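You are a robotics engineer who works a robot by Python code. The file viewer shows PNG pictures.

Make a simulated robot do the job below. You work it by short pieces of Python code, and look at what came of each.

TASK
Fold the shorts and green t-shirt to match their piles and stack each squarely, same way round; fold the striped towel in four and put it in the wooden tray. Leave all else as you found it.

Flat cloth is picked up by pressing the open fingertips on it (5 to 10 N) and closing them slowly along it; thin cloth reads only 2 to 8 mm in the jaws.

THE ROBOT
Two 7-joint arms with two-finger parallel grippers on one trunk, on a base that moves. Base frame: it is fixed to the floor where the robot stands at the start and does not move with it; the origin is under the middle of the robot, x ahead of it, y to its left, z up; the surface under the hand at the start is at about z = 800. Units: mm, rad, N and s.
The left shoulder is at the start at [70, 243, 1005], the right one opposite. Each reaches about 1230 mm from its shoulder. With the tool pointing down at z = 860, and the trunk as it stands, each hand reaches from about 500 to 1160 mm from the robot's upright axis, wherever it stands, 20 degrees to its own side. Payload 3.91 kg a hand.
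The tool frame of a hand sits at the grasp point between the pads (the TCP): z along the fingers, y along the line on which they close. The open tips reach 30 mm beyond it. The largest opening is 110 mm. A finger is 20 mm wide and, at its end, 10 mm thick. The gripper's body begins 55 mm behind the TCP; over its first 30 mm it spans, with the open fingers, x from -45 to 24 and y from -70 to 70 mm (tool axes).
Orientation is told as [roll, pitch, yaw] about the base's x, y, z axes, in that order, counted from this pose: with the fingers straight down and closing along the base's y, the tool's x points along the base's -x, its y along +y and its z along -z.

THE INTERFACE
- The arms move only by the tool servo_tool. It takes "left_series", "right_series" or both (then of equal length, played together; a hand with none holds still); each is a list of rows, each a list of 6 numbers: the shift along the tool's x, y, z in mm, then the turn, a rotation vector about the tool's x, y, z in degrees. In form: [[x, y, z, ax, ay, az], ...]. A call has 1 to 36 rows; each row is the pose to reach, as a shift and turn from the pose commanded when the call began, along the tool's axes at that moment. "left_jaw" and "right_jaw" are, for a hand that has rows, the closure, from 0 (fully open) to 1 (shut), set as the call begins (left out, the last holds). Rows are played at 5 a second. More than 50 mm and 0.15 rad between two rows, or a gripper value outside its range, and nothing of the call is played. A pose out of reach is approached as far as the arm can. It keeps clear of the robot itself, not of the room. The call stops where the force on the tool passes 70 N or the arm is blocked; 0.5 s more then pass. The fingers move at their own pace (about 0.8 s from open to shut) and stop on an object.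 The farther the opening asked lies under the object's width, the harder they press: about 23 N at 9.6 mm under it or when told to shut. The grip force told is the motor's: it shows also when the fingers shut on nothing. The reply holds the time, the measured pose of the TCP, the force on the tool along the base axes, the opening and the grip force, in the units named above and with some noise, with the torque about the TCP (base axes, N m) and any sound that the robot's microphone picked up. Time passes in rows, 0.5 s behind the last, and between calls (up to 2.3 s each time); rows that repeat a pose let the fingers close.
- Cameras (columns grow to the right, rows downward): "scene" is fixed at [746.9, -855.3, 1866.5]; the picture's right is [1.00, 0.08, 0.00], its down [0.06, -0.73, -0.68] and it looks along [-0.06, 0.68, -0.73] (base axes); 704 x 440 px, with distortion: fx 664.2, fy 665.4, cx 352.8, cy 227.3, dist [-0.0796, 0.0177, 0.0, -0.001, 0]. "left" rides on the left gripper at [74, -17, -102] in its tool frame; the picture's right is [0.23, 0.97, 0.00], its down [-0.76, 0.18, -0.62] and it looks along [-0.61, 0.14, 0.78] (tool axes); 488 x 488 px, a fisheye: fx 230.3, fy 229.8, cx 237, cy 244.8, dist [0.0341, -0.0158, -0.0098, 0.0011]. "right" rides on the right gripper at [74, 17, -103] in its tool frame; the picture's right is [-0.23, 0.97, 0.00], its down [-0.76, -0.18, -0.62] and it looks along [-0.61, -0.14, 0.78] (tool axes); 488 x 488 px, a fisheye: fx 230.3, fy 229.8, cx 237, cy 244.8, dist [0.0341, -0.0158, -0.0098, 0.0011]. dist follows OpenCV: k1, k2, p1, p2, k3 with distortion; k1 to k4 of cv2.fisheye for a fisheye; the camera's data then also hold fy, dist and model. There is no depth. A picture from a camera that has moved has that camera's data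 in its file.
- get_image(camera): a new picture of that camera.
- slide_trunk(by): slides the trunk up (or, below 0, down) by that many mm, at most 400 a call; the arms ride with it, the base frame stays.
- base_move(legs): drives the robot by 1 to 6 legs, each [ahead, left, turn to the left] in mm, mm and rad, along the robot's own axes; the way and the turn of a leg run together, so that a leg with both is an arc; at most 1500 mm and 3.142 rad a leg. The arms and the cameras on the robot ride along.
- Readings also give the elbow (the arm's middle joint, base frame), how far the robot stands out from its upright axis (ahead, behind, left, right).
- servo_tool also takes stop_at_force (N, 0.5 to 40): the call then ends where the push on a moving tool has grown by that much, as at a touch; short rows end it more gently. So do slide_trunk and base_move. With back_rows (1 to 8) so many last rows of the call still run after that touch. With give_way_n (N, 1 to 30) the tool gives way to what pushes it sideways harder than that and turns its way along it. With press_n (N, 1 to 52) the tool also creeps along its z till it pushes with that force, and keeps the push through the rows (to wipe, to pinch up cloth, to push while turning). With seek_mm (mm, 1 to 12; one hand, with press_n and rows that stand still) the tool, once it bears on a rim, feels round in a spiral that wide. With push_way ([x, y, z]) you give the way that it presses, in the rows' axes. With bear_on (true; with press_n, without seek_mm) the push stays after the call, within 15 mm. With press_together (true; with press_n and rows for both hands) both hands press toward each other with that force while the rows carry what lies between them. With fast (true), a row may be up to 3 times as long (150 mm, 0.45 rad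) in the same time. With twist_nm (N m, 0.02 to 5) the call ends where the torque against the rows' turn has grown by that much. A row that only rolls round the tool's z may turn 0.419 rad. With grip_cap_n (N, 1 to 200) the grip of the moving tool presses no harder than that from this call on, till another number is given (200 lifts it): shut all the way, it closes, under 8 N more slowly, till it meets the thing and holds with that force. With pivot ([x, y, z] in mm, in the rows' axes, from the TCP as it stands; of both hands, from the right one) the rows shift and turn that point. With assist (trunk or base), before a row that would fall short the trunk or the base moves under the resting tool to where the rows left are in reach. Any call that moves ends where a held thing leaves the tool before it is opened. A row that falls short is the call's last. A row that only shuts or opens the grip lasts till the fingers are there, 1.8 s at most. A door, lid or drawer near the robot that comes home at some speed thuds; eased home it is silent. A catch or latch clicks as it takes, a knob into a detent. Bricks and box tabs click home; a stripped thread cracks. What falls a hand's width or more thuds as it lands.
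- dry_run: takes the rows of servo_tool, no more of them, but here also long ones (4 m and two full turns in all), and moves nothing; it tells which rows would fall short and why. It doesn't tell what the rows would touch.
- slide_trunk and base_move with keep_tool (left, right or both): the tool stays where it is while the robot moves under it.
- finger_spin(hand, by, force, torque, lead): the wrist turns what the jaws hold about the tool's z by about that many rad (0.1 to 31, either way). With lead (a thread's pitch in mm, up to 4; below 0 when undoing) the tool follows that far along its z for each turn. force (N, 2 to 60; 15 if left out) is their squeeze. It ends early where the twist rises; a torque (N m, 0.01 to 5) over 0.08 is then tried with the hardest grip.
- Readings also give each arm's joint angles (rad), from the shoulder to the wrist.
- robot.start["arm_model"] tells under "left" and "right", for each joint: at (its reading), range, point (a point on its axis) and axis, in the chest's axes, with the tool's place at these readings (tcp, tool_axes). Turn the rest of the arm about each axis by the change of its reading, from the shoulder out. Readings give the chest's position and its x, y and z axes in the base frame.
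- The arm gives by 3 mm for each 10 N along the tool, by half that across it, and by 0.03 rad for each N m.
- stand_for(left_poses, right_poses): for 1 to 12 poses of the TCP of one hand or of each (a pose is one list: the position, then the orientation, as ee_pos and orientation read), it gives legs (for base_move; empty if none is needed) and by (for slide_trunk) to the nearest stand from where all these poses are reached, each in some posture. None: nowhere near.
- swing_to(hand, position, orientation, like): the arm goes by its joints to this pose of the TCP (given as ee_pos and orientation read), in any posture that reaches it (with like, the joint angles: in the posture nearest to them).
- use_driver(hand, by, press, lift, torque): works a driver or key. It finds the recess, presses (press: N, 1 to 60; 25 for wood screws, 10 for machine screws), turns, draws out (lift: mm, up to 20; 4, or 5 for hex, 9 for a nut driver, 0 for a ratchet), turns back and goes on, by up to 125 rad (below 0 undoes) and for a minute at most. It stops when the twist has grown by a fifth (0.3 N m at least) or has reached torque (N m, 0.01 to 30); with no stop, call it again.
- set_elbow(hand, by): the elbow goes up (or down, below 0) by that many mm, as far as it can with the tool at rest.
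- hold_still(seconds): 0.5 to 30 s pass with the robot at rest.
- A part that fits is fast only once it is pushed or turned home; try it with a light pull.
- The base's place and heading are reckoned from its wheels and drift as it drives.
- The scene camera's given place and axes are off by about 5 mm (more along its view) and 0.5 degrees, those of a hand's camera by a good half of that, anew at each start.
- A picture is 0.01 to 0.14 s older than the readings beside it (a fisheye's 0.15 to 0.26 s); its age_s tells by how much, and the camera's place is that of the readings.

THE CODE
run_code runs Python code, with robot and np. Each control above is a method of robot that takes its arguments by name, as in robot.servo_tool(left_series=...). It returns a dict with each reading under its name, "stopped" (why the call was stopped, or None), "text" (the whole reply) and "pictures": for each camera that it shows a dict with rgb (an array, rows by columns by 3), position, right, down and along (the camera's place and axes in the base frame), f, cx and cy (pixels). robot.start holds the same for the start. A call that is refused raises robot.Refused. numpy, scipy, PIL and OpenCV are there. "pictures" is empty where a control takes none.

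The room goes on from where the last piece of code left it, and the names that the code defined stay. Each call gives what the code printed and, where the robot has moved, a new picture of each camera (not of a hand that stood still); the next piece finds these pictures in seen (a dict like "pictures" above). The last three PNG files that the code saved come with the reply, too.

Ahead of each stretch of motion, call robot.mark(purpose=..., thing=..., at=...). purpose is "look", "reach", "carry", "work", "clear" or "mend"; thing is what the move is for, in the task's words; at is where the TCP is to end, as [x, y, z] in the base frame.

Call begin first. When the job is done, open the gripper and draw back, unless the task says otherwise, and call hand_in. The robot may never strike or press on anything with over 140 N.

Request:
begin()

```text
The code runs in /workdir/runs/start0.
time: 0.0
left_ee_pos: [686.3, 274.6, 985.0]
left_orientation: [0.0, 0.002, 0.002]
left_force: [0.0, 0.0, 0.0]
left_torque: [0.0, 0.0, 0.0]
left_grip_width: 110.0
left_finger_force: 0.1
left_joint angles: [1.852, 0.988, -1.571, 1.981, 1.803, -1.719, 1.014]
left_elbow: [386.0, 674.0, 1097.0]
right_ee_pos: [615.0, -411.9, 985.1]
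right_orientation: [0.002, 0.003, -0.002]
right_force: [0.0, 0.0, 0.0]
right_torque: [0.0, 0.0, 0.0]
right_grip_width: 110.0
right_finger_force: 0.1
right_joint angles: [2.122, 1.262, -1.841, 2.086, -1.306, 1.71, -2.321]
right_elbow: [244.0, -747.0, 1101.0]
trunk travel left (down, up): [-450.0, 490.0]
robot x, y, heading: [0.7, -1.7, -0.001]
stands out: [750.0, 270.0, 760.0, 840.0]
chest position: [7.8, -0.8, 1004.6]
chest axes: [[1.0, 0.0001, -0.0078], [-0.0001, 1.0, 0.0008], [0.0078, -0.0008, 1.0]]
at 0 s; pictures: scene, right, left
```

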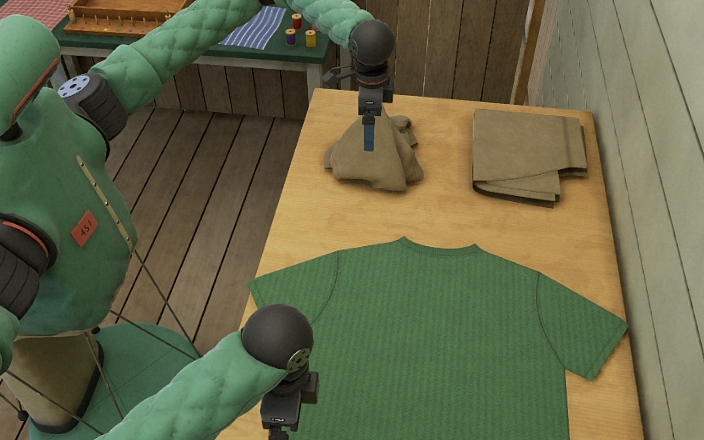

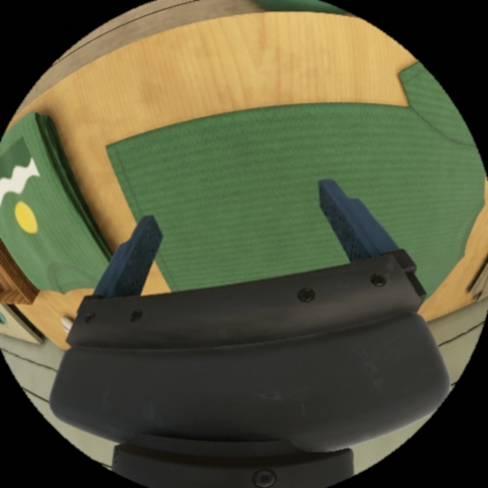

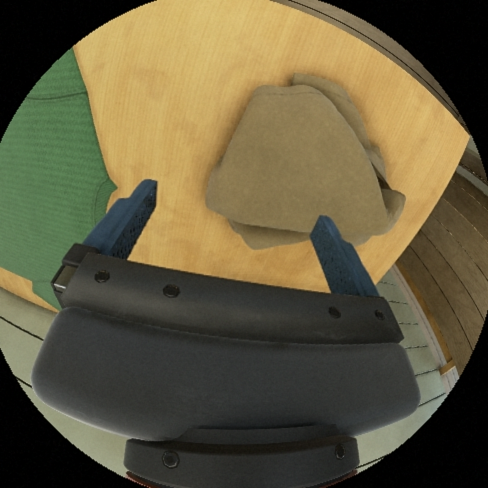

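```python
import cv2, json
from PIL import Image
print(robot.start.keys())
P=robot.start['pictures']
for k,v in P.items():
    print(k,{a:(b if a!='rgb' else b.shape) for a,b in v.items()})
def save(img,name,s=2):
    im=Image.fromarray(img)
    if s!=1: im=im.resize((int(im.width*s),int(im.height*s)),Image.LANCZOS)
    im.save(name)
save(P['scene']['rgb'],'scene.png',2.5)
save(P['left']['rgb'],'left.png',2.2)
save(P['right']['rgb'],'right.png',2.2)
print(robot.start['arm_model'])
```

```text
dict_keys(['stopped', 'text', 'time', 'left_ee_pos', 'left_orientation', 'left_force', 'left_torque', 'left_grip_width', 'left_finger_force', 'left_joint angles', 'left_elbow', 'right_ee_pos', 'right_orientation', 'right_force', 'right_torque', 'right_grip_width', 'right_finger_force', 'right_joint angles', 'right_elbow', 'trunk travel left (down, up)', 'robot x, y, heading', 'stands out', 'chest position', 'chest axes', 'pictures', 'arm_model'])
scene {'position': array([ 746.9, -855.3, 1866.5]), 'right': array([0.9966, 0.0824, 0.    ]), 'down': array([ 0.0601, -0.727 , -0.684 ]), 'along': array([-0.0564,  0.6817, -0.7294]), 'f': 664.2, 'cx': 352.8, 'cy': 227.3, 'fy': 665.4, 'dist': array([-0.0796,  0.0177,  0.    , -0.001 ,  0.    ]), 'model': 'radial', 'age_s': 0.021, 'rgb': (440, 704, 3)}
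right {'position': array([ 541.3, -395.1, 1088. ]), 'right': array([ 2.282e-01,  9.736e-01, -7.000e-04]), 'down': array([ 0.7645, -0.1787,  0.6193]), 'along': array([ 0.6028, -0.1419, -0.7851]), 'f': 230.3, 'cx': 237.0, 'cy': 244.8, 'fy': 229.8, 'dist': array([ 0.0341, -0.0158, -0.0098,  0.0011]), 'model': 'fisheye', 'age_s': 0.175, 'rgb': (488, 488, 3)}
left {'position': array([ 612.2,  257.5, 1087. ]), 'right': array([-2.297e-01,  9.732e-01,  5.000e-04]), 'down': array([0.7625, 0.1796, 0.6216]), 'along': array([ 0.6048,  0.1433, -0.7833]), 'f': 230.3, 'cx': 237.0, 'cy': 244.8, 'fy': 229.8, 'dist': array([ 0.0341, -0.0158, -0.0098,  0.0011]), 'model': 'fisheye', 'age_s': 0.223, 'rgb': (488, 488, 3)}
{'left': {'at': [1.85232, 0.98768, -1.57132, 1.98147, 1.80258, -1.71863, 1.01334], 'range': [[-1.15192, 2.96706], [-0.40143, 2.56563], [-2.56563, 2.56563], [0.03491, 2.51327], [-2.86234, 2.86234], [-2.00713, 2.00713], [-3.00197, 3.00197]], 'point': [[62.1, 156.7, 1.1], [62.1, 243.3, 1.0], [147.8, 378.8, 26.4], [377.2, 674.4, 94.5], [490.6, 560.8, 128.2], [668.1, 276.4, 181.1], [668.9, 276.3, 126.1]], 'axis': [[0.0, -1.0, 0.0008], [-0.2854, 0.0008, 0.9584], [-0.5277, -0.8349, -0.1564], [0.285, -0.0005, -0.9585], [-0.523, 0.838, -0.1559], [-0.8473, -0.531, -0.0119], [-0.0147, 0.001, 0.9999]], 'slides': [False, False, False, False, False, False, False], 'tcp': [670.9, 276.2, -8.8], 'tool_axes': [[-0.9999, -0.0022, -0.0147], [-0.0022, 1.0, -0.001], [0.0147, -0.001, -0.9999]]}, 'right': {'at': [2.1218, 1.26257, -1.8422, 2.08567, -1.30516, 1.70972, -2.32094], 'range': [[-1.15192, 2.96706], [-0.40143, 2.56563], [-2.56563, 2.56563], [0.03491, 2.51327], [-2.86234, 2.86234], [-2.00713, 2.00713], [-3.00197, 3.00197]], 'point': [[62.1, -155.0, 1.3], [62.1, -241.7, 1.4], [103.9, -396.2,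 27.6], [235.4, -746.1, 98.4], [368.2, -655.9, 131.7], [597.2, -410.2, 181.3], [597.9, -410.3, 126.3]], 'axis': [[0.0, -1.0, 0.0008], [0.5302, -0.0007, -0.8478], [0.2571, -0.9528, 0.1616], [-0.2943, 0.0821, 0.9522], [0.6745, 0.7237, 0.1461], [-0.7306, 0.6827, -0.009], [0.0118, -0.0005, -0.9999]], 'slides': [False, False, False, False, False, False, False], 'tcp': [599.4, -410.3, -8.7], 'tool_axes': [[-0.9999, 0.0014, -0.0118], [0.0014, 1.0, -0.0005], [0.0118, -0.0005, -0.9999]]}}
at 0 s; pictures: scene.png, left.png, right.png
```

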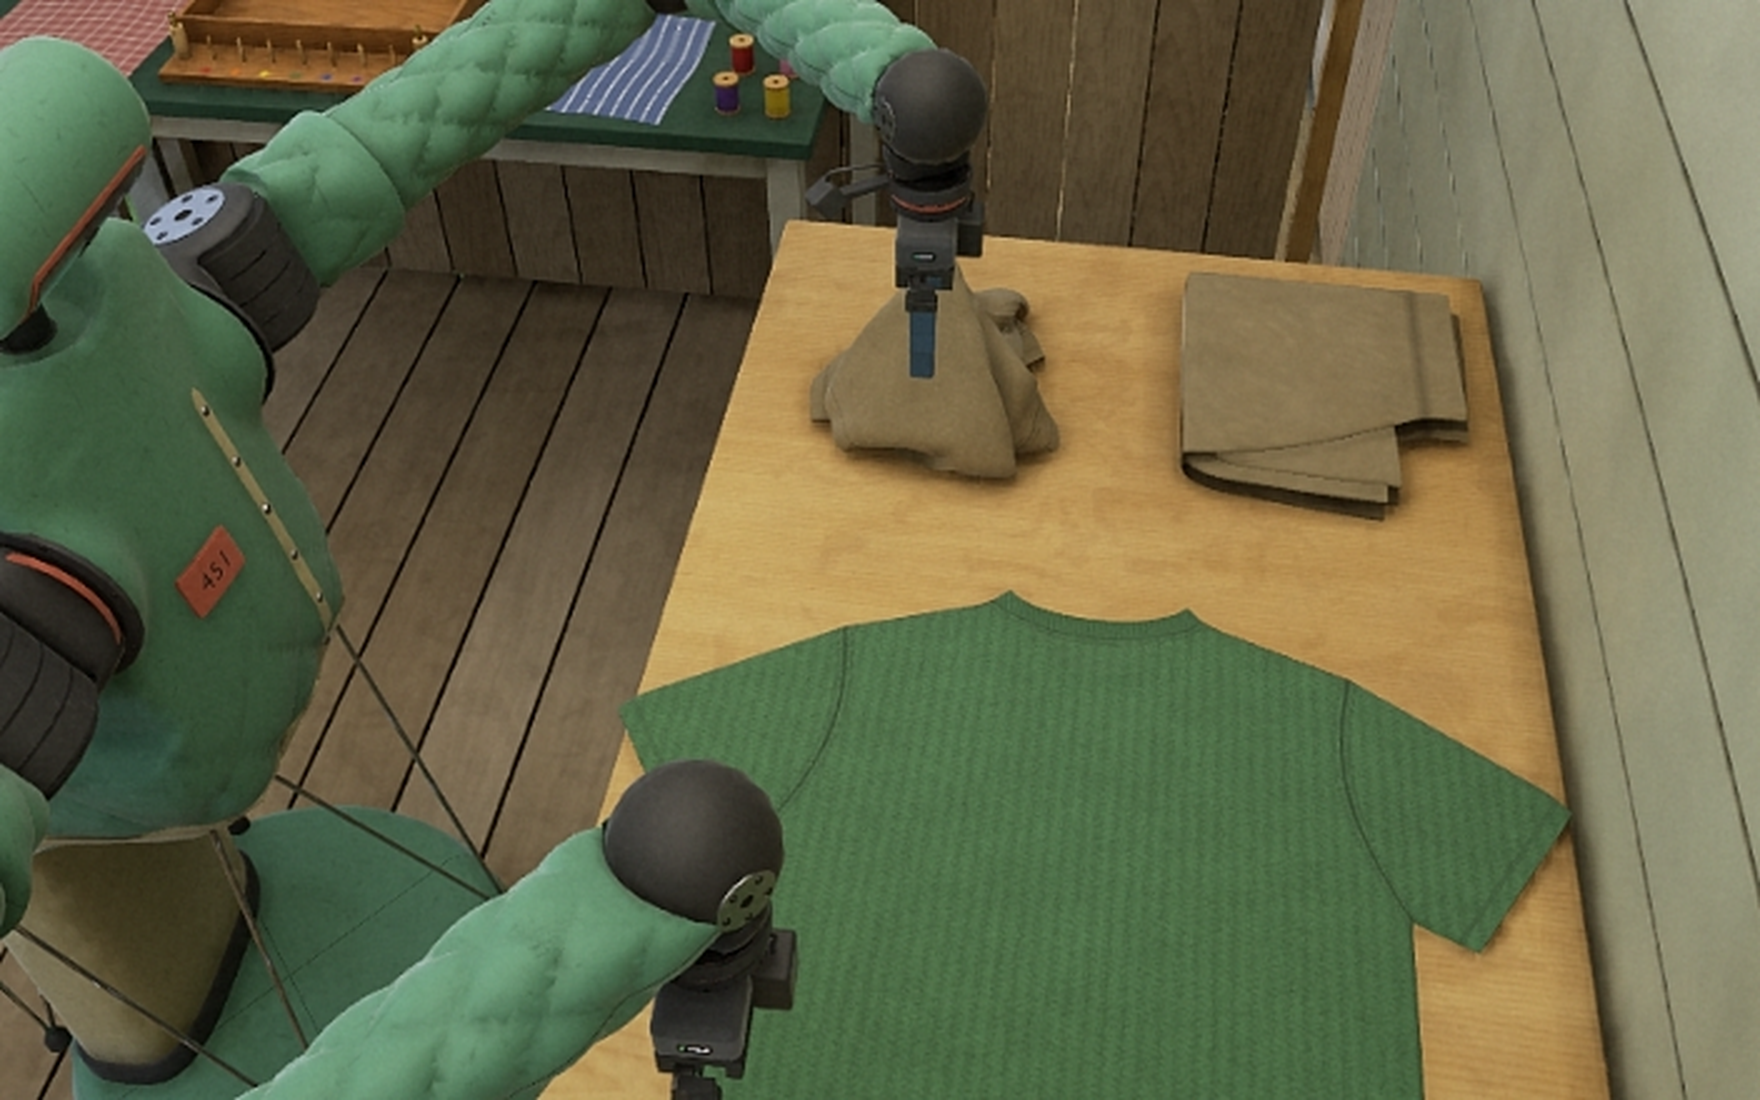

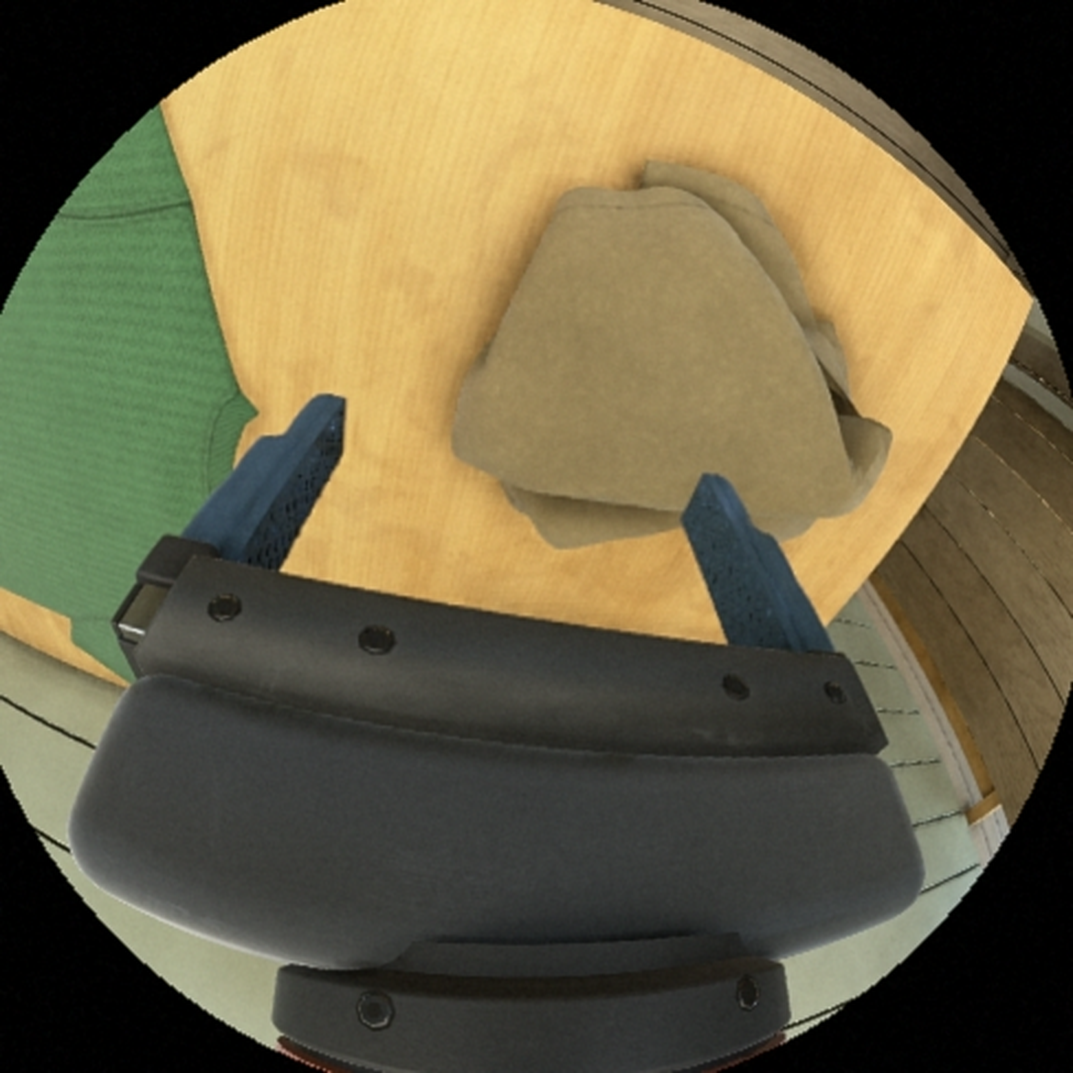

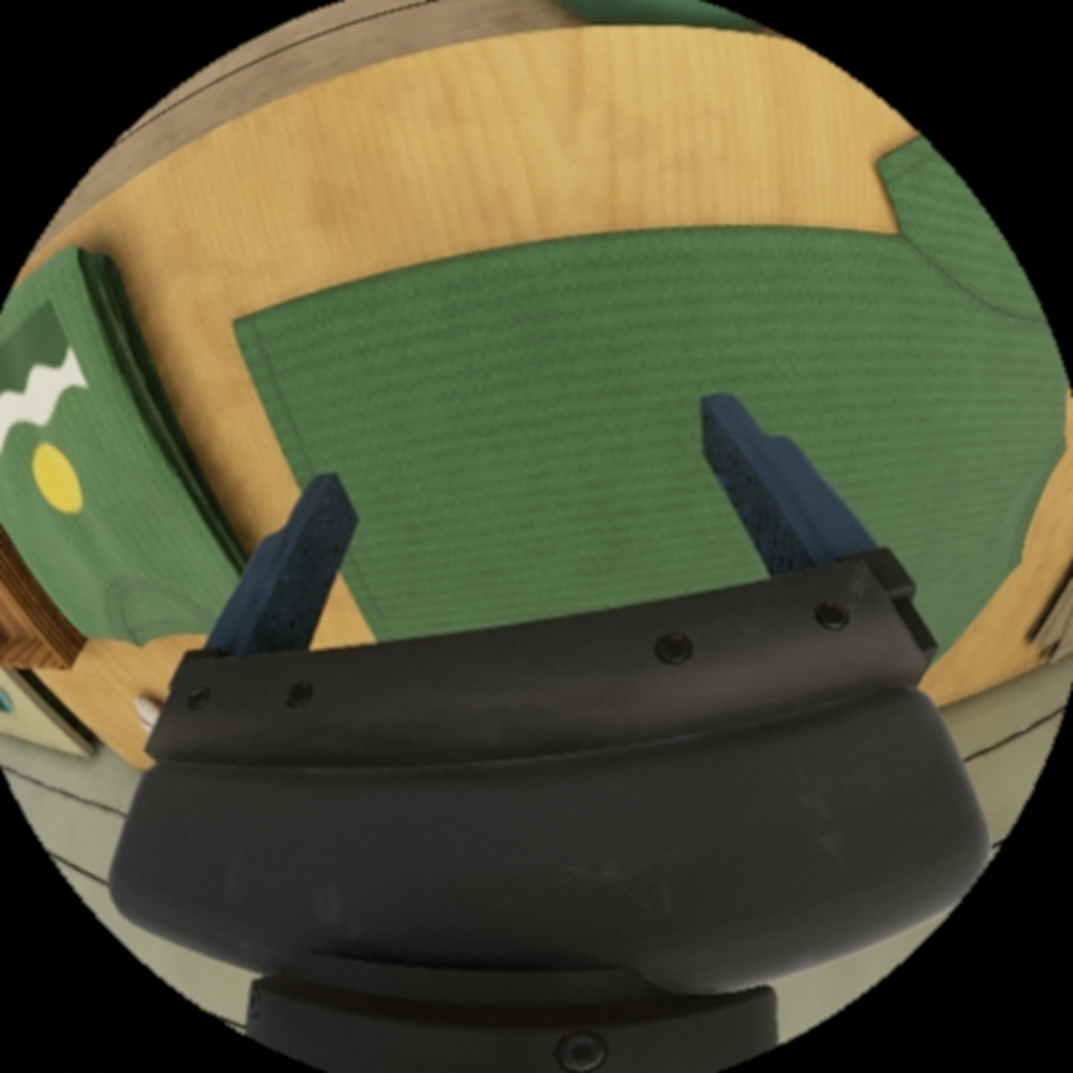

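```python
from scipy.spatial.transform import Rotation as Rot
def proj(cam,pts):
    pts=np.asarray(pts,float); sh=pts.shape[:-1]
    d=pts.reshape(-1,3)-cam['position']
    X=d@cam['right'];Y=d@cam['down'];Z=d@cam['along']
    k=cam['dist']
    if cam['model']=='fisheye':
        r=np.hypot(X,Y);th=np.arctan2(r,Z)
        td=th*(1+k[0]*th**2+k[1]*th**4+k[2]*th**6+k[3]*th**8)
        u=cam['f']*td*X/np.maximum(r,1e-9)+cam['cx'];v=cam['fy']*td*Y/np.maximum(r,1e-9)+cam['cy']
        bad=th>1.25
    else:
        x=X/Z;y=Y/Z;r2=x*x+y*y
        f=1+k[0]*r2+k[1]*r2**2+k[4]*r2**3
        u=cam['f']*(x*f+2*k[2]*x*y+k[3]*(r2+2*x*x))+cam['cx'];v=cam['fy']*(y*f+k[2]*(r2+2*y*y)+2*k[3]*x*y)+cam['cy']
        bad=(Z<=0)|(r2>1.5)
    u=np.where(bad,-1e4,u);v=np.where(bad,-1e4,v)
    return np.stack([u,v],-1).reshape(sh+(2,))
def ray(cam,u,v):
    K=np.array([[cam['f'],0,cam['cx']],[0,cam['fy'],cam['cy']],[0,0,1.]])
    p=np.array([[[u,v]]],float)
    if cam['model']=='fisheye':
        xd=(u-cam['cx'])/cam['f'];yd=(v-cam['cy'])/cam['fy'];td=np.hypot(xd,yd);k=cam['dist'];th=td
        for i in range(30): th=td/(1+k[0]*th**2+k[1]*th**4+k[2]*th**6+k[3]*th**8)
        d=np.array([np.sin(th)*xd/td,np.sin(th)*yd/td,np.cos(th)])
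    else:
        q=cv2.undistortPoints(p,K,cam['dist'])[0,0]; d=np.array([q[0],q[1],1])
    w=d[0]*cam['right']+d[1]*cam['down']+d[2]*cam['along']
    return w/np.linalg.norm(w)
def bp(cam,u,v,z=800):
    w=ray(cam,u,v);t=(z-cam['position'][2])/w[2];return cam['position']+t*w
def tri(obs):
    A=np.zeros((3,3));b=np.zeros(3)
    for cam,u,v in obs:
        w=ray(cam,u,v);M=np.eye(3)-np.outer(w,w);A+=M;b+=M@cam['position']
    p=np.linalg.solve(A,b)
    res=[np.linalg.norm(np.cross(p-c['position'],ray(c,u,v))) for c,u,v in obs]
    return p,res
def ortho(cam,x0,x1,y0,y1,z=800,s=1.0,grid=100,name=None,marks=()):
    # picture: right = +x, up = +y
    xs=np.arange(x0,x1,1/s);ys=np.arange(y1,y0,-1/s)
    X,Y=np.meshgrid(xs,ys)
    uv=proj(cam,np.stack([X,Y,np.full_like(X,z)],-1)).astype(np.float32)
    im=cv2.remap(cam['rgb'],uv[...,0],uv[...,1],cv2.INTER_CUBIC)
    im=np.ascontiguousarray(im)
    if grid:
        ov=im.copy()
        for x in range(int(np.ceil(x0/grid)*grid),int(x1),grid):
            c=int(round((x-x0)*s));cv2.line(ov,(c,0),(c,im.shape[0]),(255,255,255),1)
        for y in range(int(np.ceil(y0/grid)*grid),int(y1),grid):
            r=int(round((y1-y)*s));cv2.line(ov,(0,r),(im.shape[1],r),(255,255,255),1)
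        im=cv2.addWeighted(ov,0.3,im,0.7,0)
        for x in range(int(np.ceil(x0/grid)*grid),int(x1),grid):
            cv2.putText(im,str(x),(int((x-x0)*s)+2,12),0,0.42,(255,255,0),1)
        for y in range(int(np.ceil(y0/grid)*grid),int(y1),grid):
            cv2.putText(im,str(y),(2,int((y1-y)*s)-2),0,0.42,(255,255,0),1)
    for m in marks:
        cv2.drawMarker(im,(int(round((m[0]-x0)*s)),int(round((y1-m[1])*s))),(255,0,0),cv2.MARKER_CROSS,12,1)
    if name: Image.fromarray(im).save(name)
    return im
P0=P
ortho(P['scene'],300,1400,-600,700,name='o1.png');
ortho(P['right'],300,1400,-1400,100,name='o2.png',s=0.8);
ortho(P['left'],300,1400,-300,700,name='o3.png');
```

```text
at 0 s; pictures: o1.png, o2.png, o3.png
```

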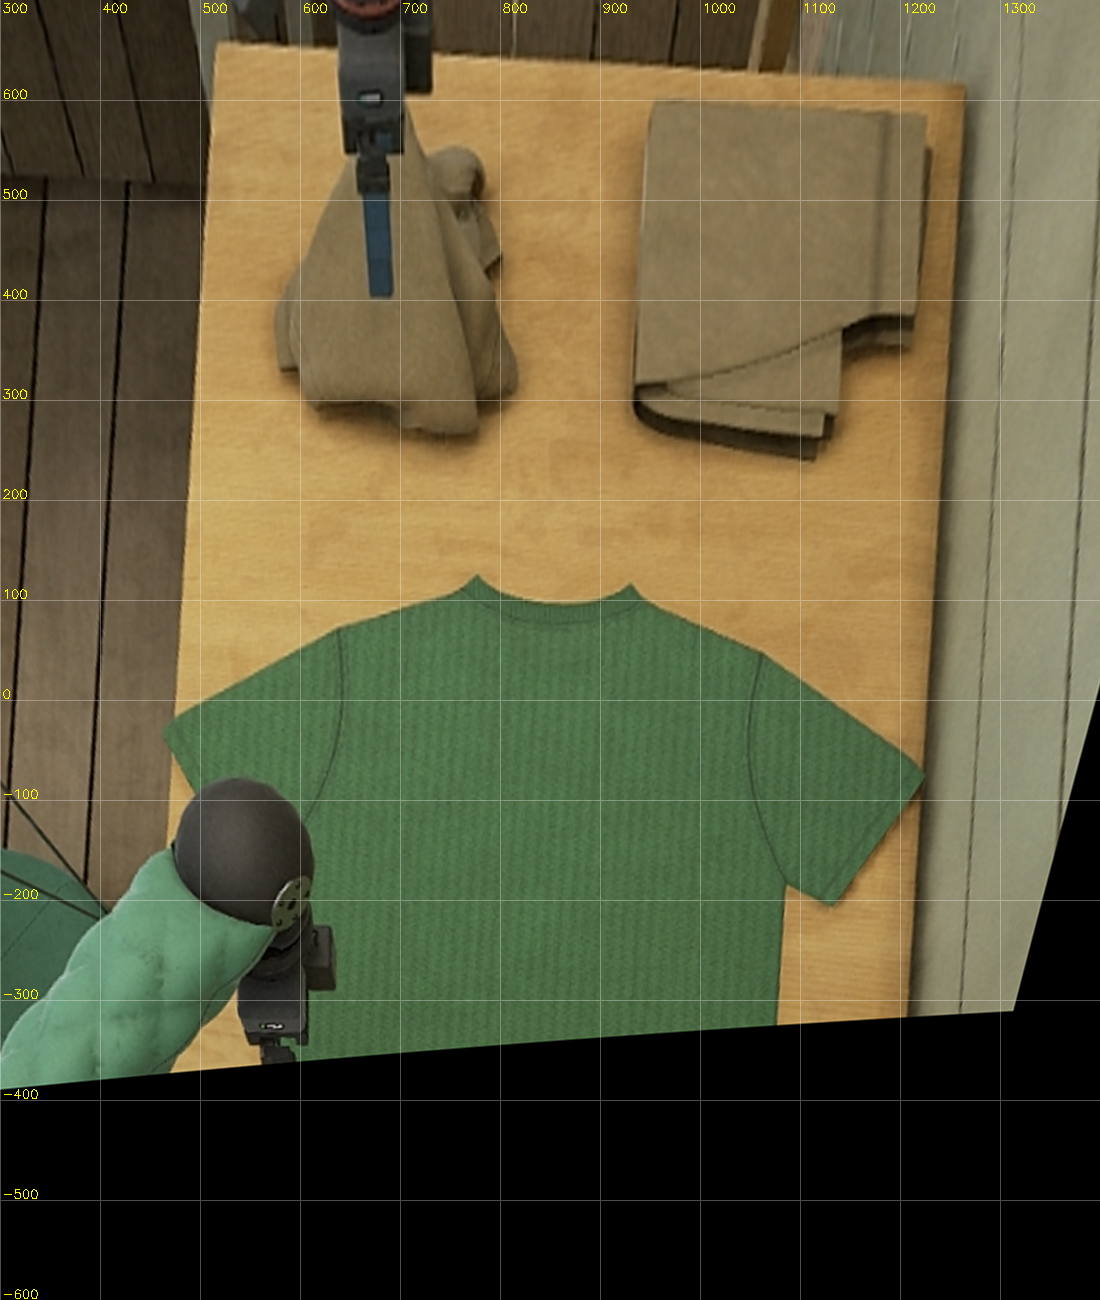

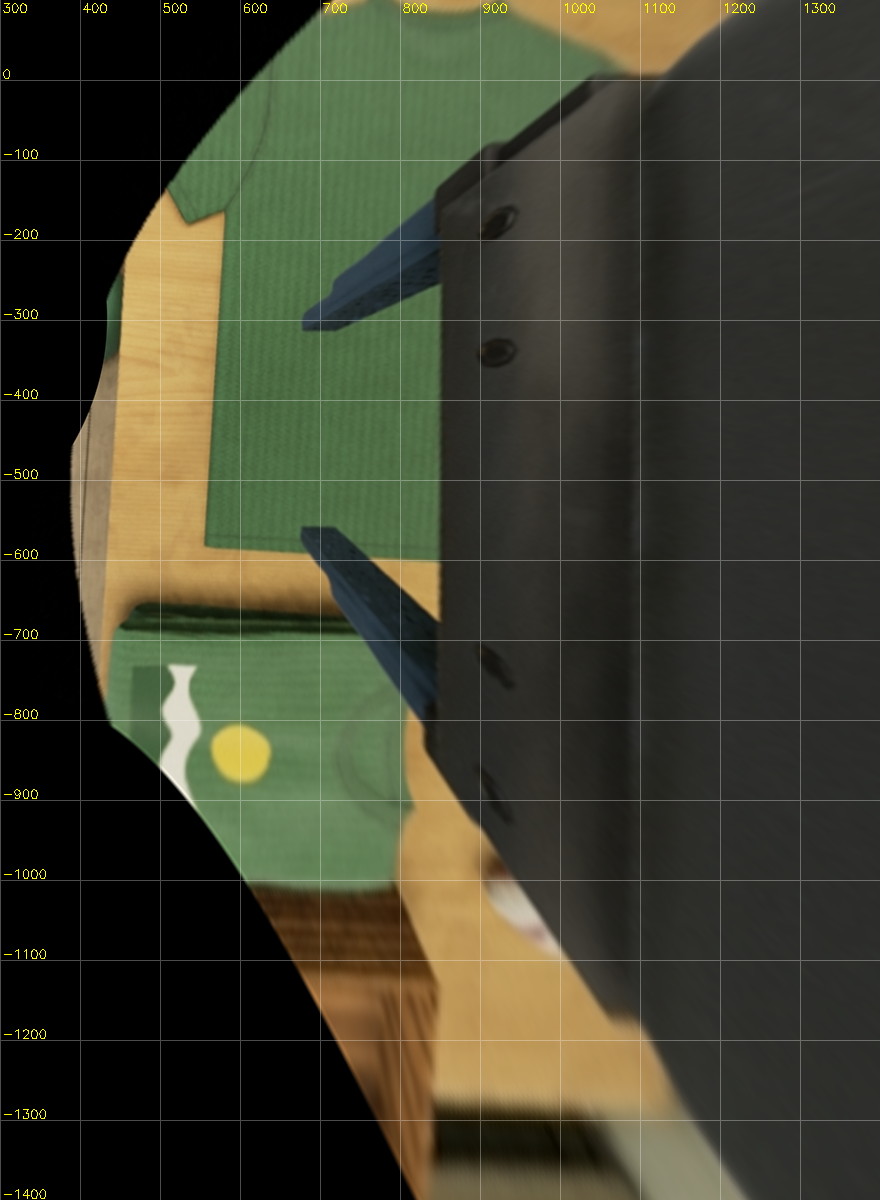

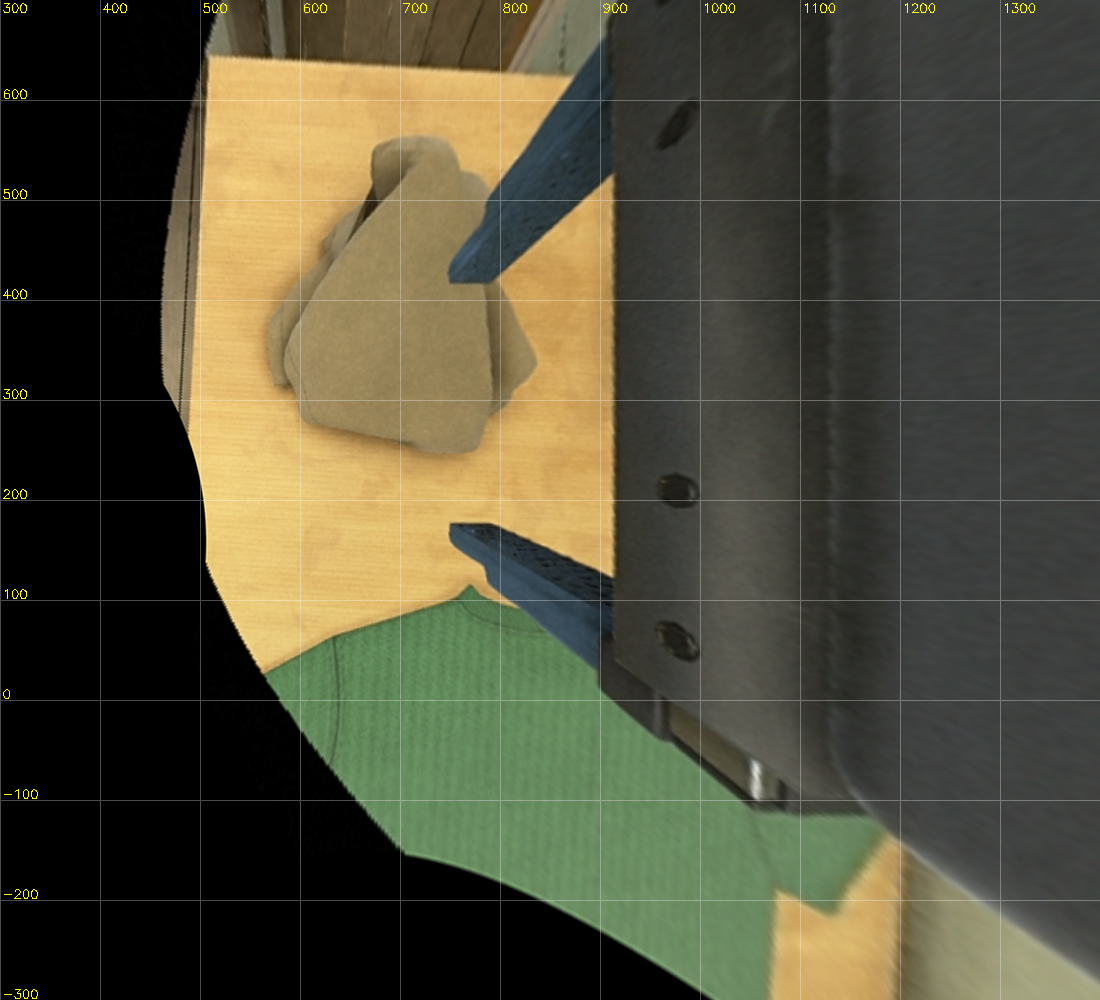

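```python
def view(cam,target,fov=50,W=900,H=700,name=None,up=(0,0,1)):
    a=np.asarray(target,float)-cam['position'];a/=np.linalg.norm(a)
    r=np.cross(a,up);r/=np.linalg.norm(r);d=np.cross(a,r)
    f=W/2/np.tan(np.radians(fov/2))
    U,V=np.meshgrid(np.arange(W)-W/2,np.arange(H)-H/2)
    pts=cam['position']+1000*(a+U[...,None]/f*r+V[...,None]/f*d)
    uv=proj(cam,pts).astype(np.float32)
    im=cv2.remap(cam['rgb'],uv[...,0],uv[...,1],cv2.INTER_CUBIC)
    if name: Image.fromarray(im).save(name)
    return im
def crop(cam,u0,u1,v0,v1,s,name):
    save(np.ascontiguousarray(cam['rgb'][v0:v1,u0:u1]),name,s)
view(P['right'],[750,-900,800],60,name='v1.png')
crop(P['scene'],460,610,95,220,7,'c1.png')
crop(P['scene'],0,340,0,80,5,'c2.png')
```

```text
at 0 s; pictures: v1.png, c1.png, c2.png
```

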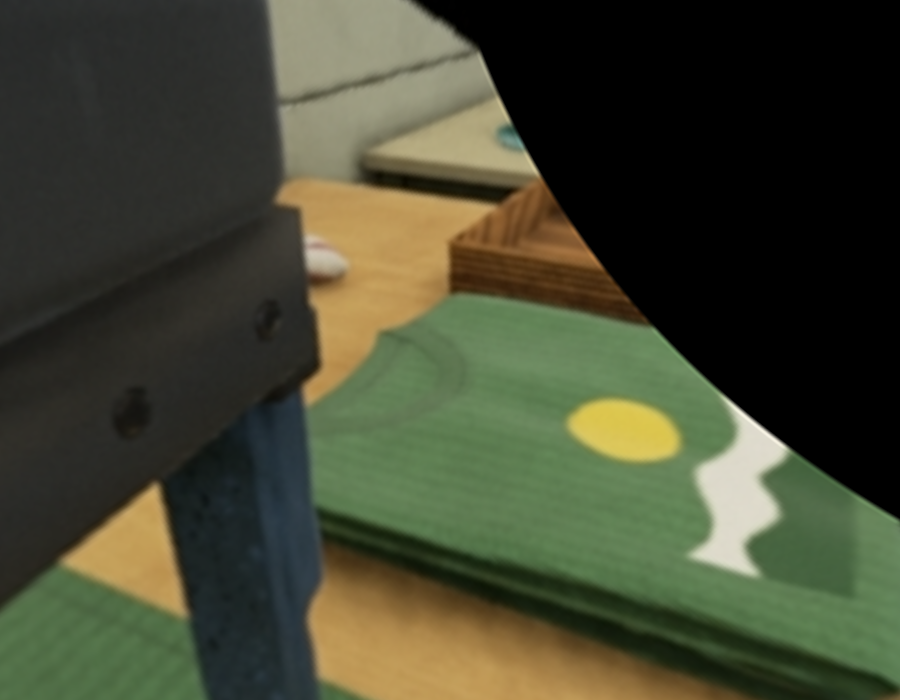

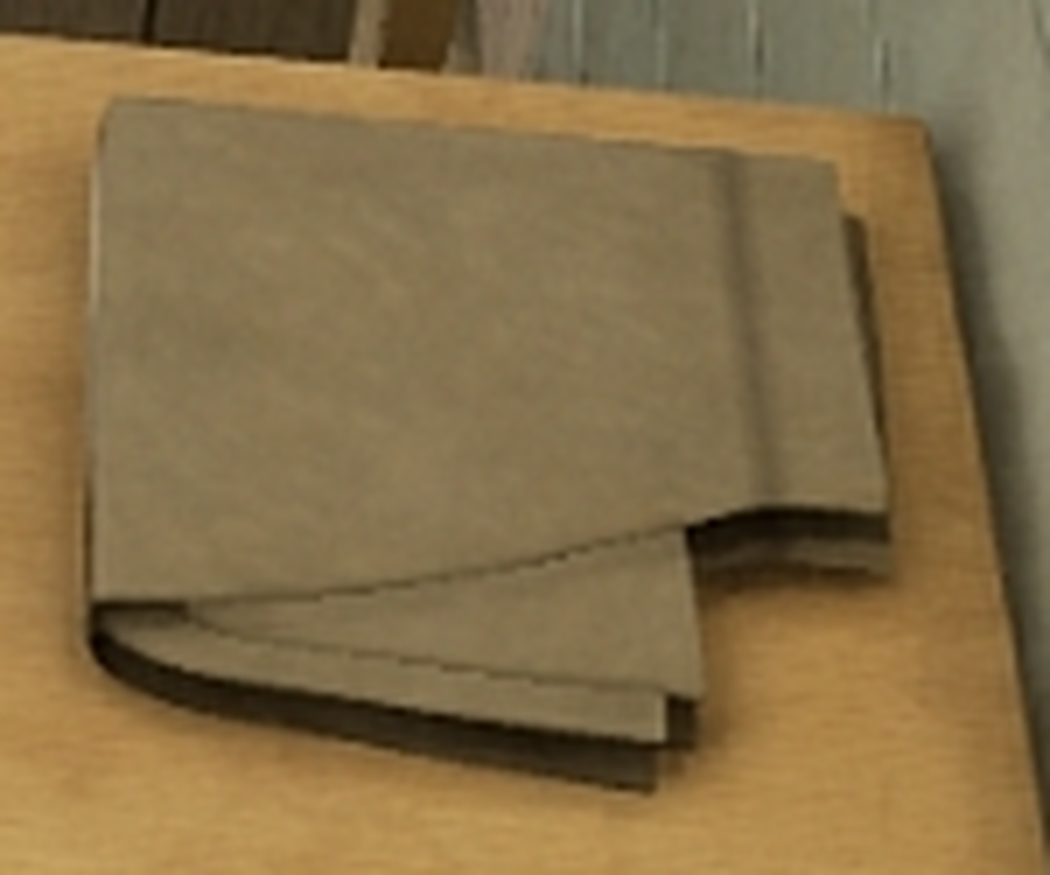

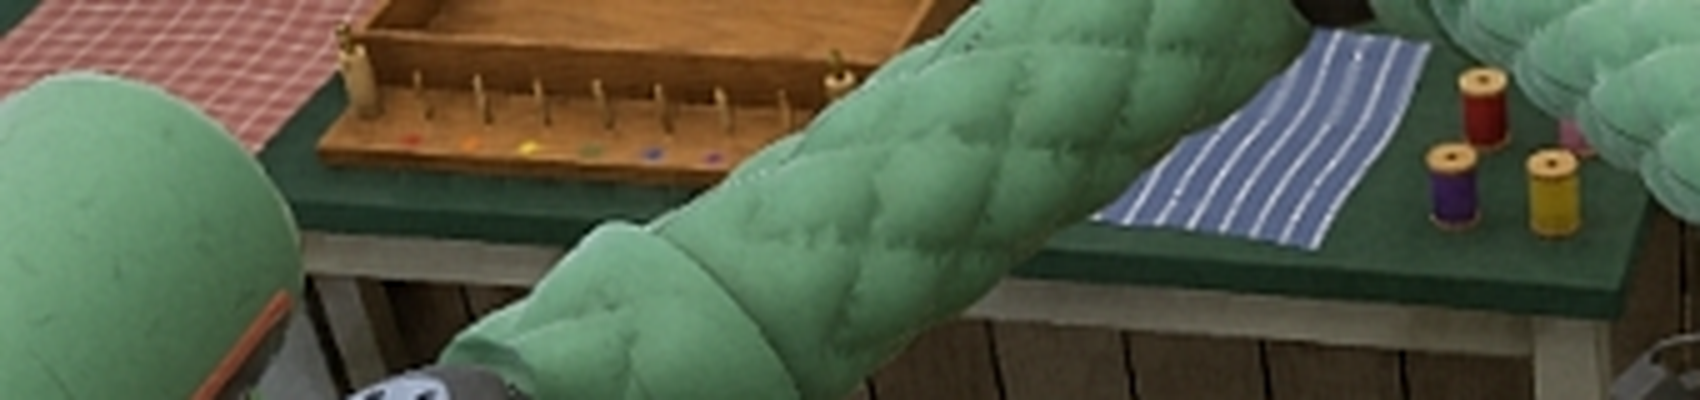

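```python
R0=np.diag([-1.,1,-1])
def Rof(o): return Rot.from_euler('xyz',o).as_matrix()@R0
def oof(R): return Rot.from_matrix(R@R0).as_euler('xyz')
def Rdown(yaw=0,lean=0,lean_dir=0):
    # fingers down, yawed (deg); lean: finger tips swing by lean deg toward azimuth lean_dir
    R=Rot.from_euler('z',yaw,degrees=True).as_matrix()@R0
    if lean:
        a=np.radians(lean_dir);ax=np.array([np.sin(a),-np.cos(a),0.])
        R=Rot.from_rotvec(ax*np.radians(lean)).as_matrix()@R
    return R
S={'last':robot.start}
CMD={h:(np.array(robot.start[h+'_ee_pos'],float),Rdown(0)) for h in('left','right')}
def meas(h,r=None):
    r=r or S['last'];return np.array(r[h+'_ee_pos'],float),Rof(r[h+'_orientation'])
def sync(h=None):
    for k in ([h] if h else ['left','right']): CMD[k]=meas(k)
def rep(r,hands=('left','right')):
    S['last']=r
    s='t=%.1f stop=%s'%(r['time'],r['stopped'])
    for h in hands:
        s+='\n  %s p=%s o=%s F=%s w=%.1f g=%.1f err=%s'%(h,np.round(r[h+'_ee_pos'],1),np.round(np.degrees(r[h+'_orientation']),1),np.round(r[h+'_force'],1),r[h+'_grip_width'],r[h+'_finger_force'],np.round(np.array(r[h+'_ee_pos'])-CMD[h][0],1))
    print(s)
    for l in r['text'].split('\n'):
        if not any(l.startswith(k) for k in('time','left_','right_','trunk travel','robot x','stands out','chest')): print('  >',l)
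def torows(h,poses,base=None):
    p0,Rr=base or CMD[h]
    return [[float(v) for v in np.r_[Rr.T@(np.asarray(p)-p0),np.degrees(Rot.from_matrix(Rr.T@R).as_rotvec())]] for p,R in poses]
def slerp(Ra,Rb,t): return Ra@Rot.from_rotvec(t*Rot.from_matrix(Ra.T@Rb).as_rotvec()).as_matrix()
def dense(h,wps,blend=40,start=None):
    # polyline through waypoints (p,R) with rounded corners -> dense list
    W=[start or CMD[h]]+[(np.asarray(p,float),R) for p,R in wps]
    seg=lambda a,b,t:(a[0]+(b[0]-a[0])*t,slerp(a[1],b[1],t))
    ln=lambda a,b:max(np.linalg.norm(b[0]-a[0]),1e-6)
    out=[W[0]];cur=W[0]
    for i in range(1,len(W)):
        if i<len(W)-1 and blend>0:
            ta=min(blend/ln(W[i-1],W[i]),0.5);tb=min(blend/ln(W[i],W[i+1]),0.5)
            A=seg(W[i],W[i-1],ta);B=seg(W[i],W[i+1],tb)
            out+=[seg(cur,A,t) for t in np.linspace(0,1,40)[1:]]
            out+=[seg(seg(A,W[i],t),seg(W[i],B,t),t) for t in np.linspace(0,1,16)[1:]]
            cur=B
        else:
            out+=[seg(cur,W[i],t) for t in np.linspace(0,1,40)[1:]];cur=W[i]
    return out
def cost(D,step,rstep):
    c=[0]
    for a,b in zip(D[:-1],D[1:]):
        c.append(c[-1]+max(np.linalg.norm(b[0]-a[0])/step,Rot.from_matrix(a[1].T@b[1]).magnitude()/rstep,1e-9))
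    return np.array(c)
def profile(n,ramp=2):
    v=np.array([min(1,(i+1)/(ramp+1),(n-i)/(ramp+1)) for i in range(n)]);return np.cumsum(v)/v.sum(),v.sum()
def sample(D,c,us):
    out=[]
    for u in us:
        x=u*c[-1];i=min(max(np.searchsorted(c,x),1),len(c)-1);t=np.clip((x-c[i-1])/(c[i]-c[i-1]),0,1)
        out.append((D[i-1][0]+(D[i][0]-D[i-1][0])*t,slerp(D[i-1][1],D[i][1],t)))
    return out
def plan(left=None,right=None,step=42,rstep=0.13,blend=40,ramp=2,hold=0,israw=False):
    Ds={h:(w if israw else dense(h,w,blend)) for h,w in(('left',left),('right',right)) if w is not None}
    cs={h:cost(D,step,rstep) for h,D in Ds.items()}
    need=max(c[-1] for c in cs.values());n=1
    while profile(n,ramp)[1]<need:n+=1
    us=list(profile(n,ramp)[0])+[1.0]*hold
    return {h:sample(Ds[h],cs[h],us) for h in Ds}
def dry(pl):
    n=len(next(iter(pl.values())));idx=sorted(set(np.linspace(0,n-1,min(n,36)).round().astype(int)))
    r=robot.dry_run(**{h+'_series':torows(h,[pl[h][i] for i in idx]) for h in pl});print('dry n=%d:'%n,r['text'][:900]);return r
def jaw(w): return float(np.clip(1-w/110.,0,1))
def play(pl,lj=None,rj=None,quiet=False,**kw):
    n=len(next(iter(pl.values())));k=int(np.ceil(n/36));edges=np.linspace(0,n,k+1).round().astype(int)
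    for a,b in zip(edges[:-1],edges[1:]):
        args={h+'_series':torows(h,pl[h][a:b]) for h in pl}
        if lj is not None and 'left' in pl:args['left_jaw']=jaw(lj)
        if rj is not None and 'right' in pl:args['right_jaw']=jaw(rj)
        r=robot.servo_tool(**args,**kw);S['last']=r
        for h in pl: CMD[h]=(np.array(pl[h][b-1][0]),pl[h][b-1][1])
        if r['stopped'] or 'press_n' in kw:
            if not quiet: rep(r,list(pl))
            for h in pl: CMD[h]=(meas(h)[0],CMD[h][1] if 'press_n' in kw else meas(h)[1])
            return r
    if not quiet: rep(r,list(pl))
    return r
def go(left=None,right=None,lj=None,rj=None,step=42,rstep=0.13,blend=40,ramp=2,hold=0,**kw):
    return play(plan(left,right,step,rstep,blend,ramp,hold),lj,rj,**kw)
def pic(c):
    return robot.get_image(camera=c)['pictures'][c]
pl=plan(right=[([730,-780,1160],Rdown(0))],hold=1)
dry(pl)
robot.mark(purpose='look',thing='striped towel, wooden tray and t-shirt pile',at=[730,-780,1160])
r=play(pl)
A1=pic('right');S1=pic('scene')
ortho(A1,300,1400,-1500,-200,name='o2.png',s=1);save(A1['rgb'],'right.png',2.2)
```

```text
dry n=14: right hand would fall short: row 11, 12, 13, 14 (row 11: joint 6, 7 at its end (1 is at the shoulder); short by 29.0 mm and 0.0 rad; another posture of the arm reaches the last pose; with assist the robot looks for a place from which the rows are in reach)
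t=3.5 stop=None
  right p=[ 710.5 -720.4 1134.3] o=[ 0.   0.3 -0.5] F=[ 0.3 -0.1  0. ] w=110.0 g=0.1 err=[-19.5  59.6 -25.7]
  > right hand out of reach, approached as far as the arm can: row 11 (row 11: joint 6, 7 at its end (1 is at the shoulder); short by 29.0 mm and 0.0 rad)
  > right joints allow a turn about the tool's z of: [5.934, 0.0]
at 4 s; pictures: scene, right, o2.png, right.png
```

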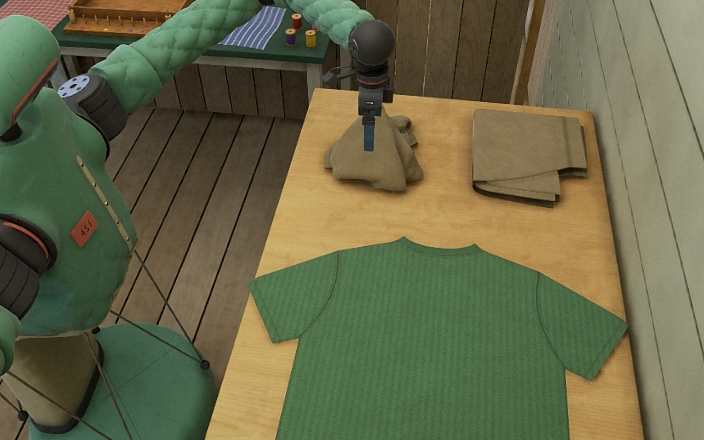

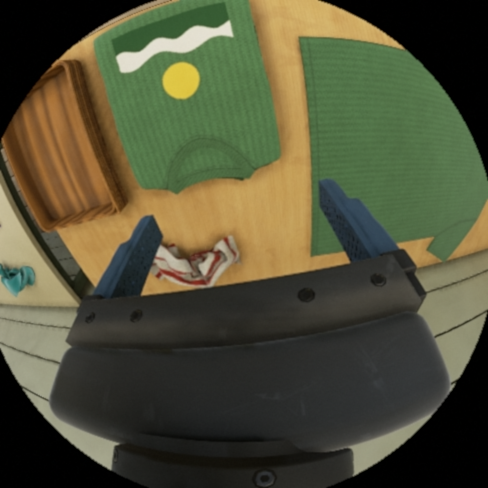

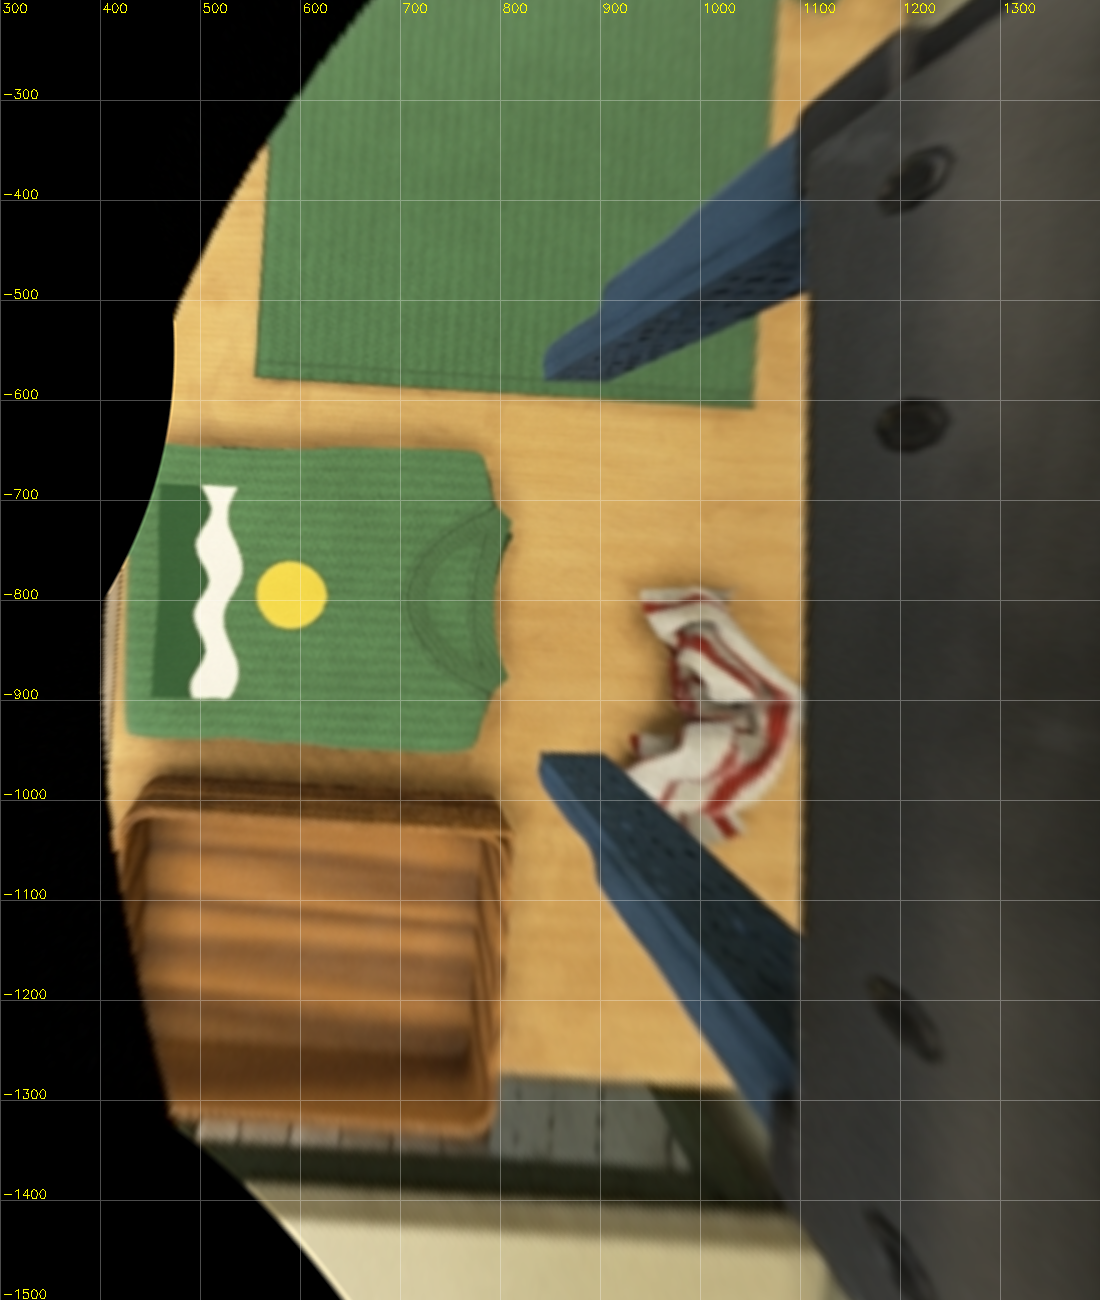

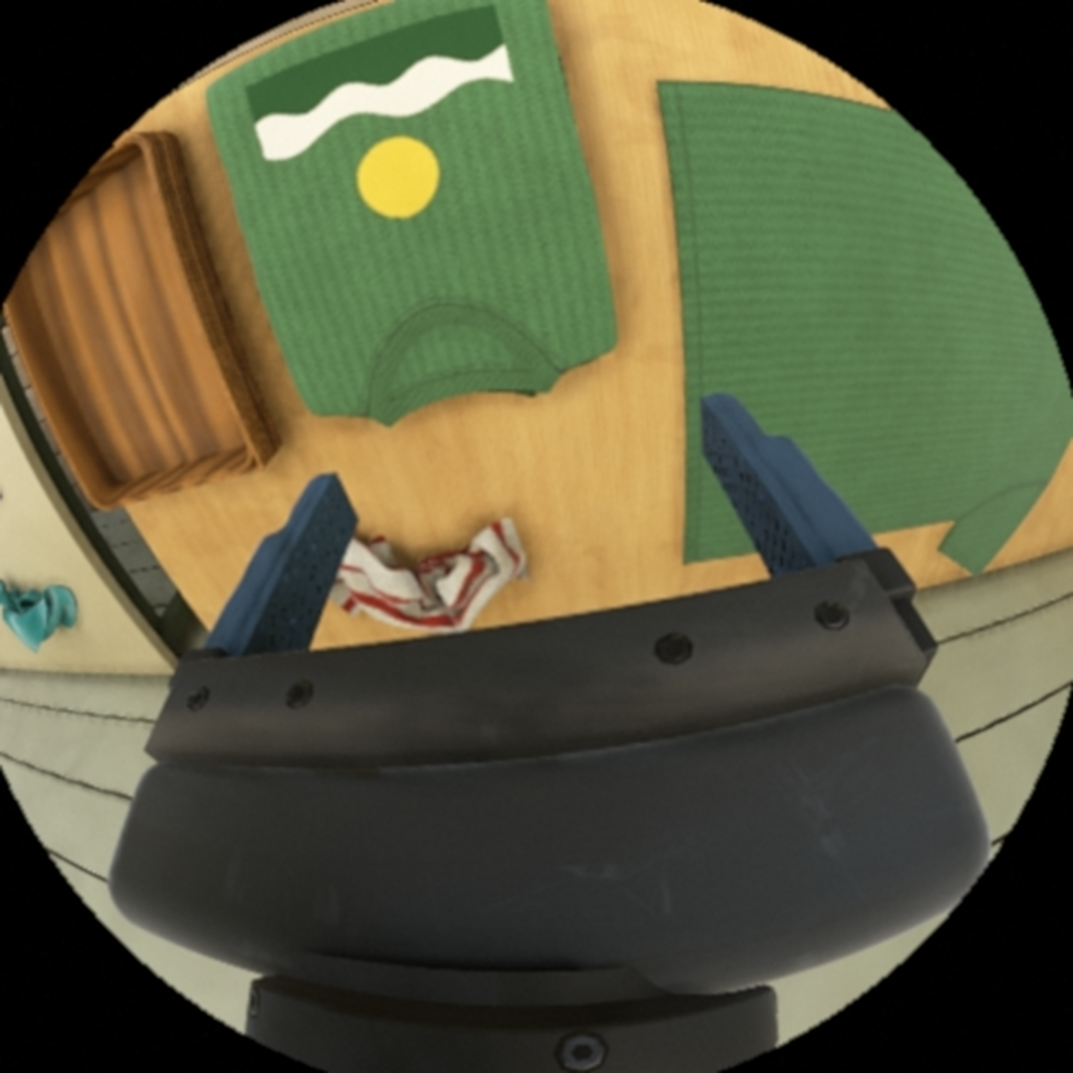

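```python
sync('right')
print(S['last']['text'])
def cen(cam,f):
    im=cam['rgb'].astype(int);m=f(im).astype(np.uint8)
    n,l,st,c=cv2.connectedComponentsWithStats(m);i=1+np.argmax(st[1:,4]);return c[i],st[i]
yel=lambda im:(im[...,0]>170)&(im[...,1]>160)&(im[...,2]<110)&(im[...,0]-im[...,1]<35)
c0=cen(P0['right'],yel);c1=cen(A1,yel);print(c0,c1)
print(tri([(P0['right'],*c0[0]),(A1,*c1[0])]))
# hem corner of flat shirt
print(tri([(P0['right'],233/2.2-.3,322/2.2-.3),(A1,658/2.2-.3,80/2.2-.3)]))
a=ortho(A1,380,900,-1020,-560,z=830,s=2,grid=50);b=ortho(P0['right'],380,900,-1020,-560,z=830,s=2,grid=50)
Image.fromarray(np.hstack([a,b])).save('o1.png')
crop(A1,120,270,215,300,7,'c1.png')
```

```text
time: 3.5
left_ee_pos: [686.3, 274.6, 984.8]
left_orientation: [0.002, 0.002, 0.002]
left_force: [0.0, -0.2, -0.3]
left_torque: [0.02, 0.0, 0.0]
left_grip_width: 110.0
left_finger_force: 0.0
left_joint angles: [1.852, 0.99, -1.571, 1.983, 1.803, -1.719, 1.012]
left_elbow: [385.0, 674.0, 1097.0]
right_ee_pos: [710.5, -720.4, 1134.3]
right_orientation: [0.0, 0.005, -0.009]
right_force: [0.3, -0.1, 0.0]
right_torque: [0.01, 0.04, 0.0]
right_grip_width: 110.0
right_finger_force: 0.1
right_joint angles: [2.103, 1.241, -1.646, 1.363, -1.489, 2.023, -2.998]
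right_elbow: [253.0, -742.0, 1110.0]
right hand out of reach, approached as far as the arm can: row 11 (row 11: joint 6, 7 at its end (1 is at the shoulder); short by 29.0 mm and 0.0 rad)
right joints allow a turn about the tool's z of: [5.934, 0.0]
trunk travel left (down, up): [-450.0, 490.0]
robot x, y, heading: [0.7, -1.7, -0.001]
stands out: [770.0, 270.0, 750.0, 820.0]
chest position: [8.2, -1.7, 1004.9]
chest axes: [[1.0, 0.0001, -0.0081], [-0.0001, 1.0, 0.0017], [0.0081, -0.0017, 1.0]]
(array([317.61255968,  46.31435916]), array([ 266,   12,   86,   85, 2723], dtype=int32)) (array([180.7260788 ,  80.01031895]), array([ 162,   62,   38,   37, 1066], dtype=int32))
(array([ 655.19996639, -611.68876953, 1688.55859637]), [np.float64(29.289345011462544), np.float64(29.289345011462558)])
(array([ 555.22975918, -577.05942584,  806.88183198]), [np.float64(0.23193472386723388), np.float64(0.2319347238672359)])
at 4 s; pictures: c1.png
```

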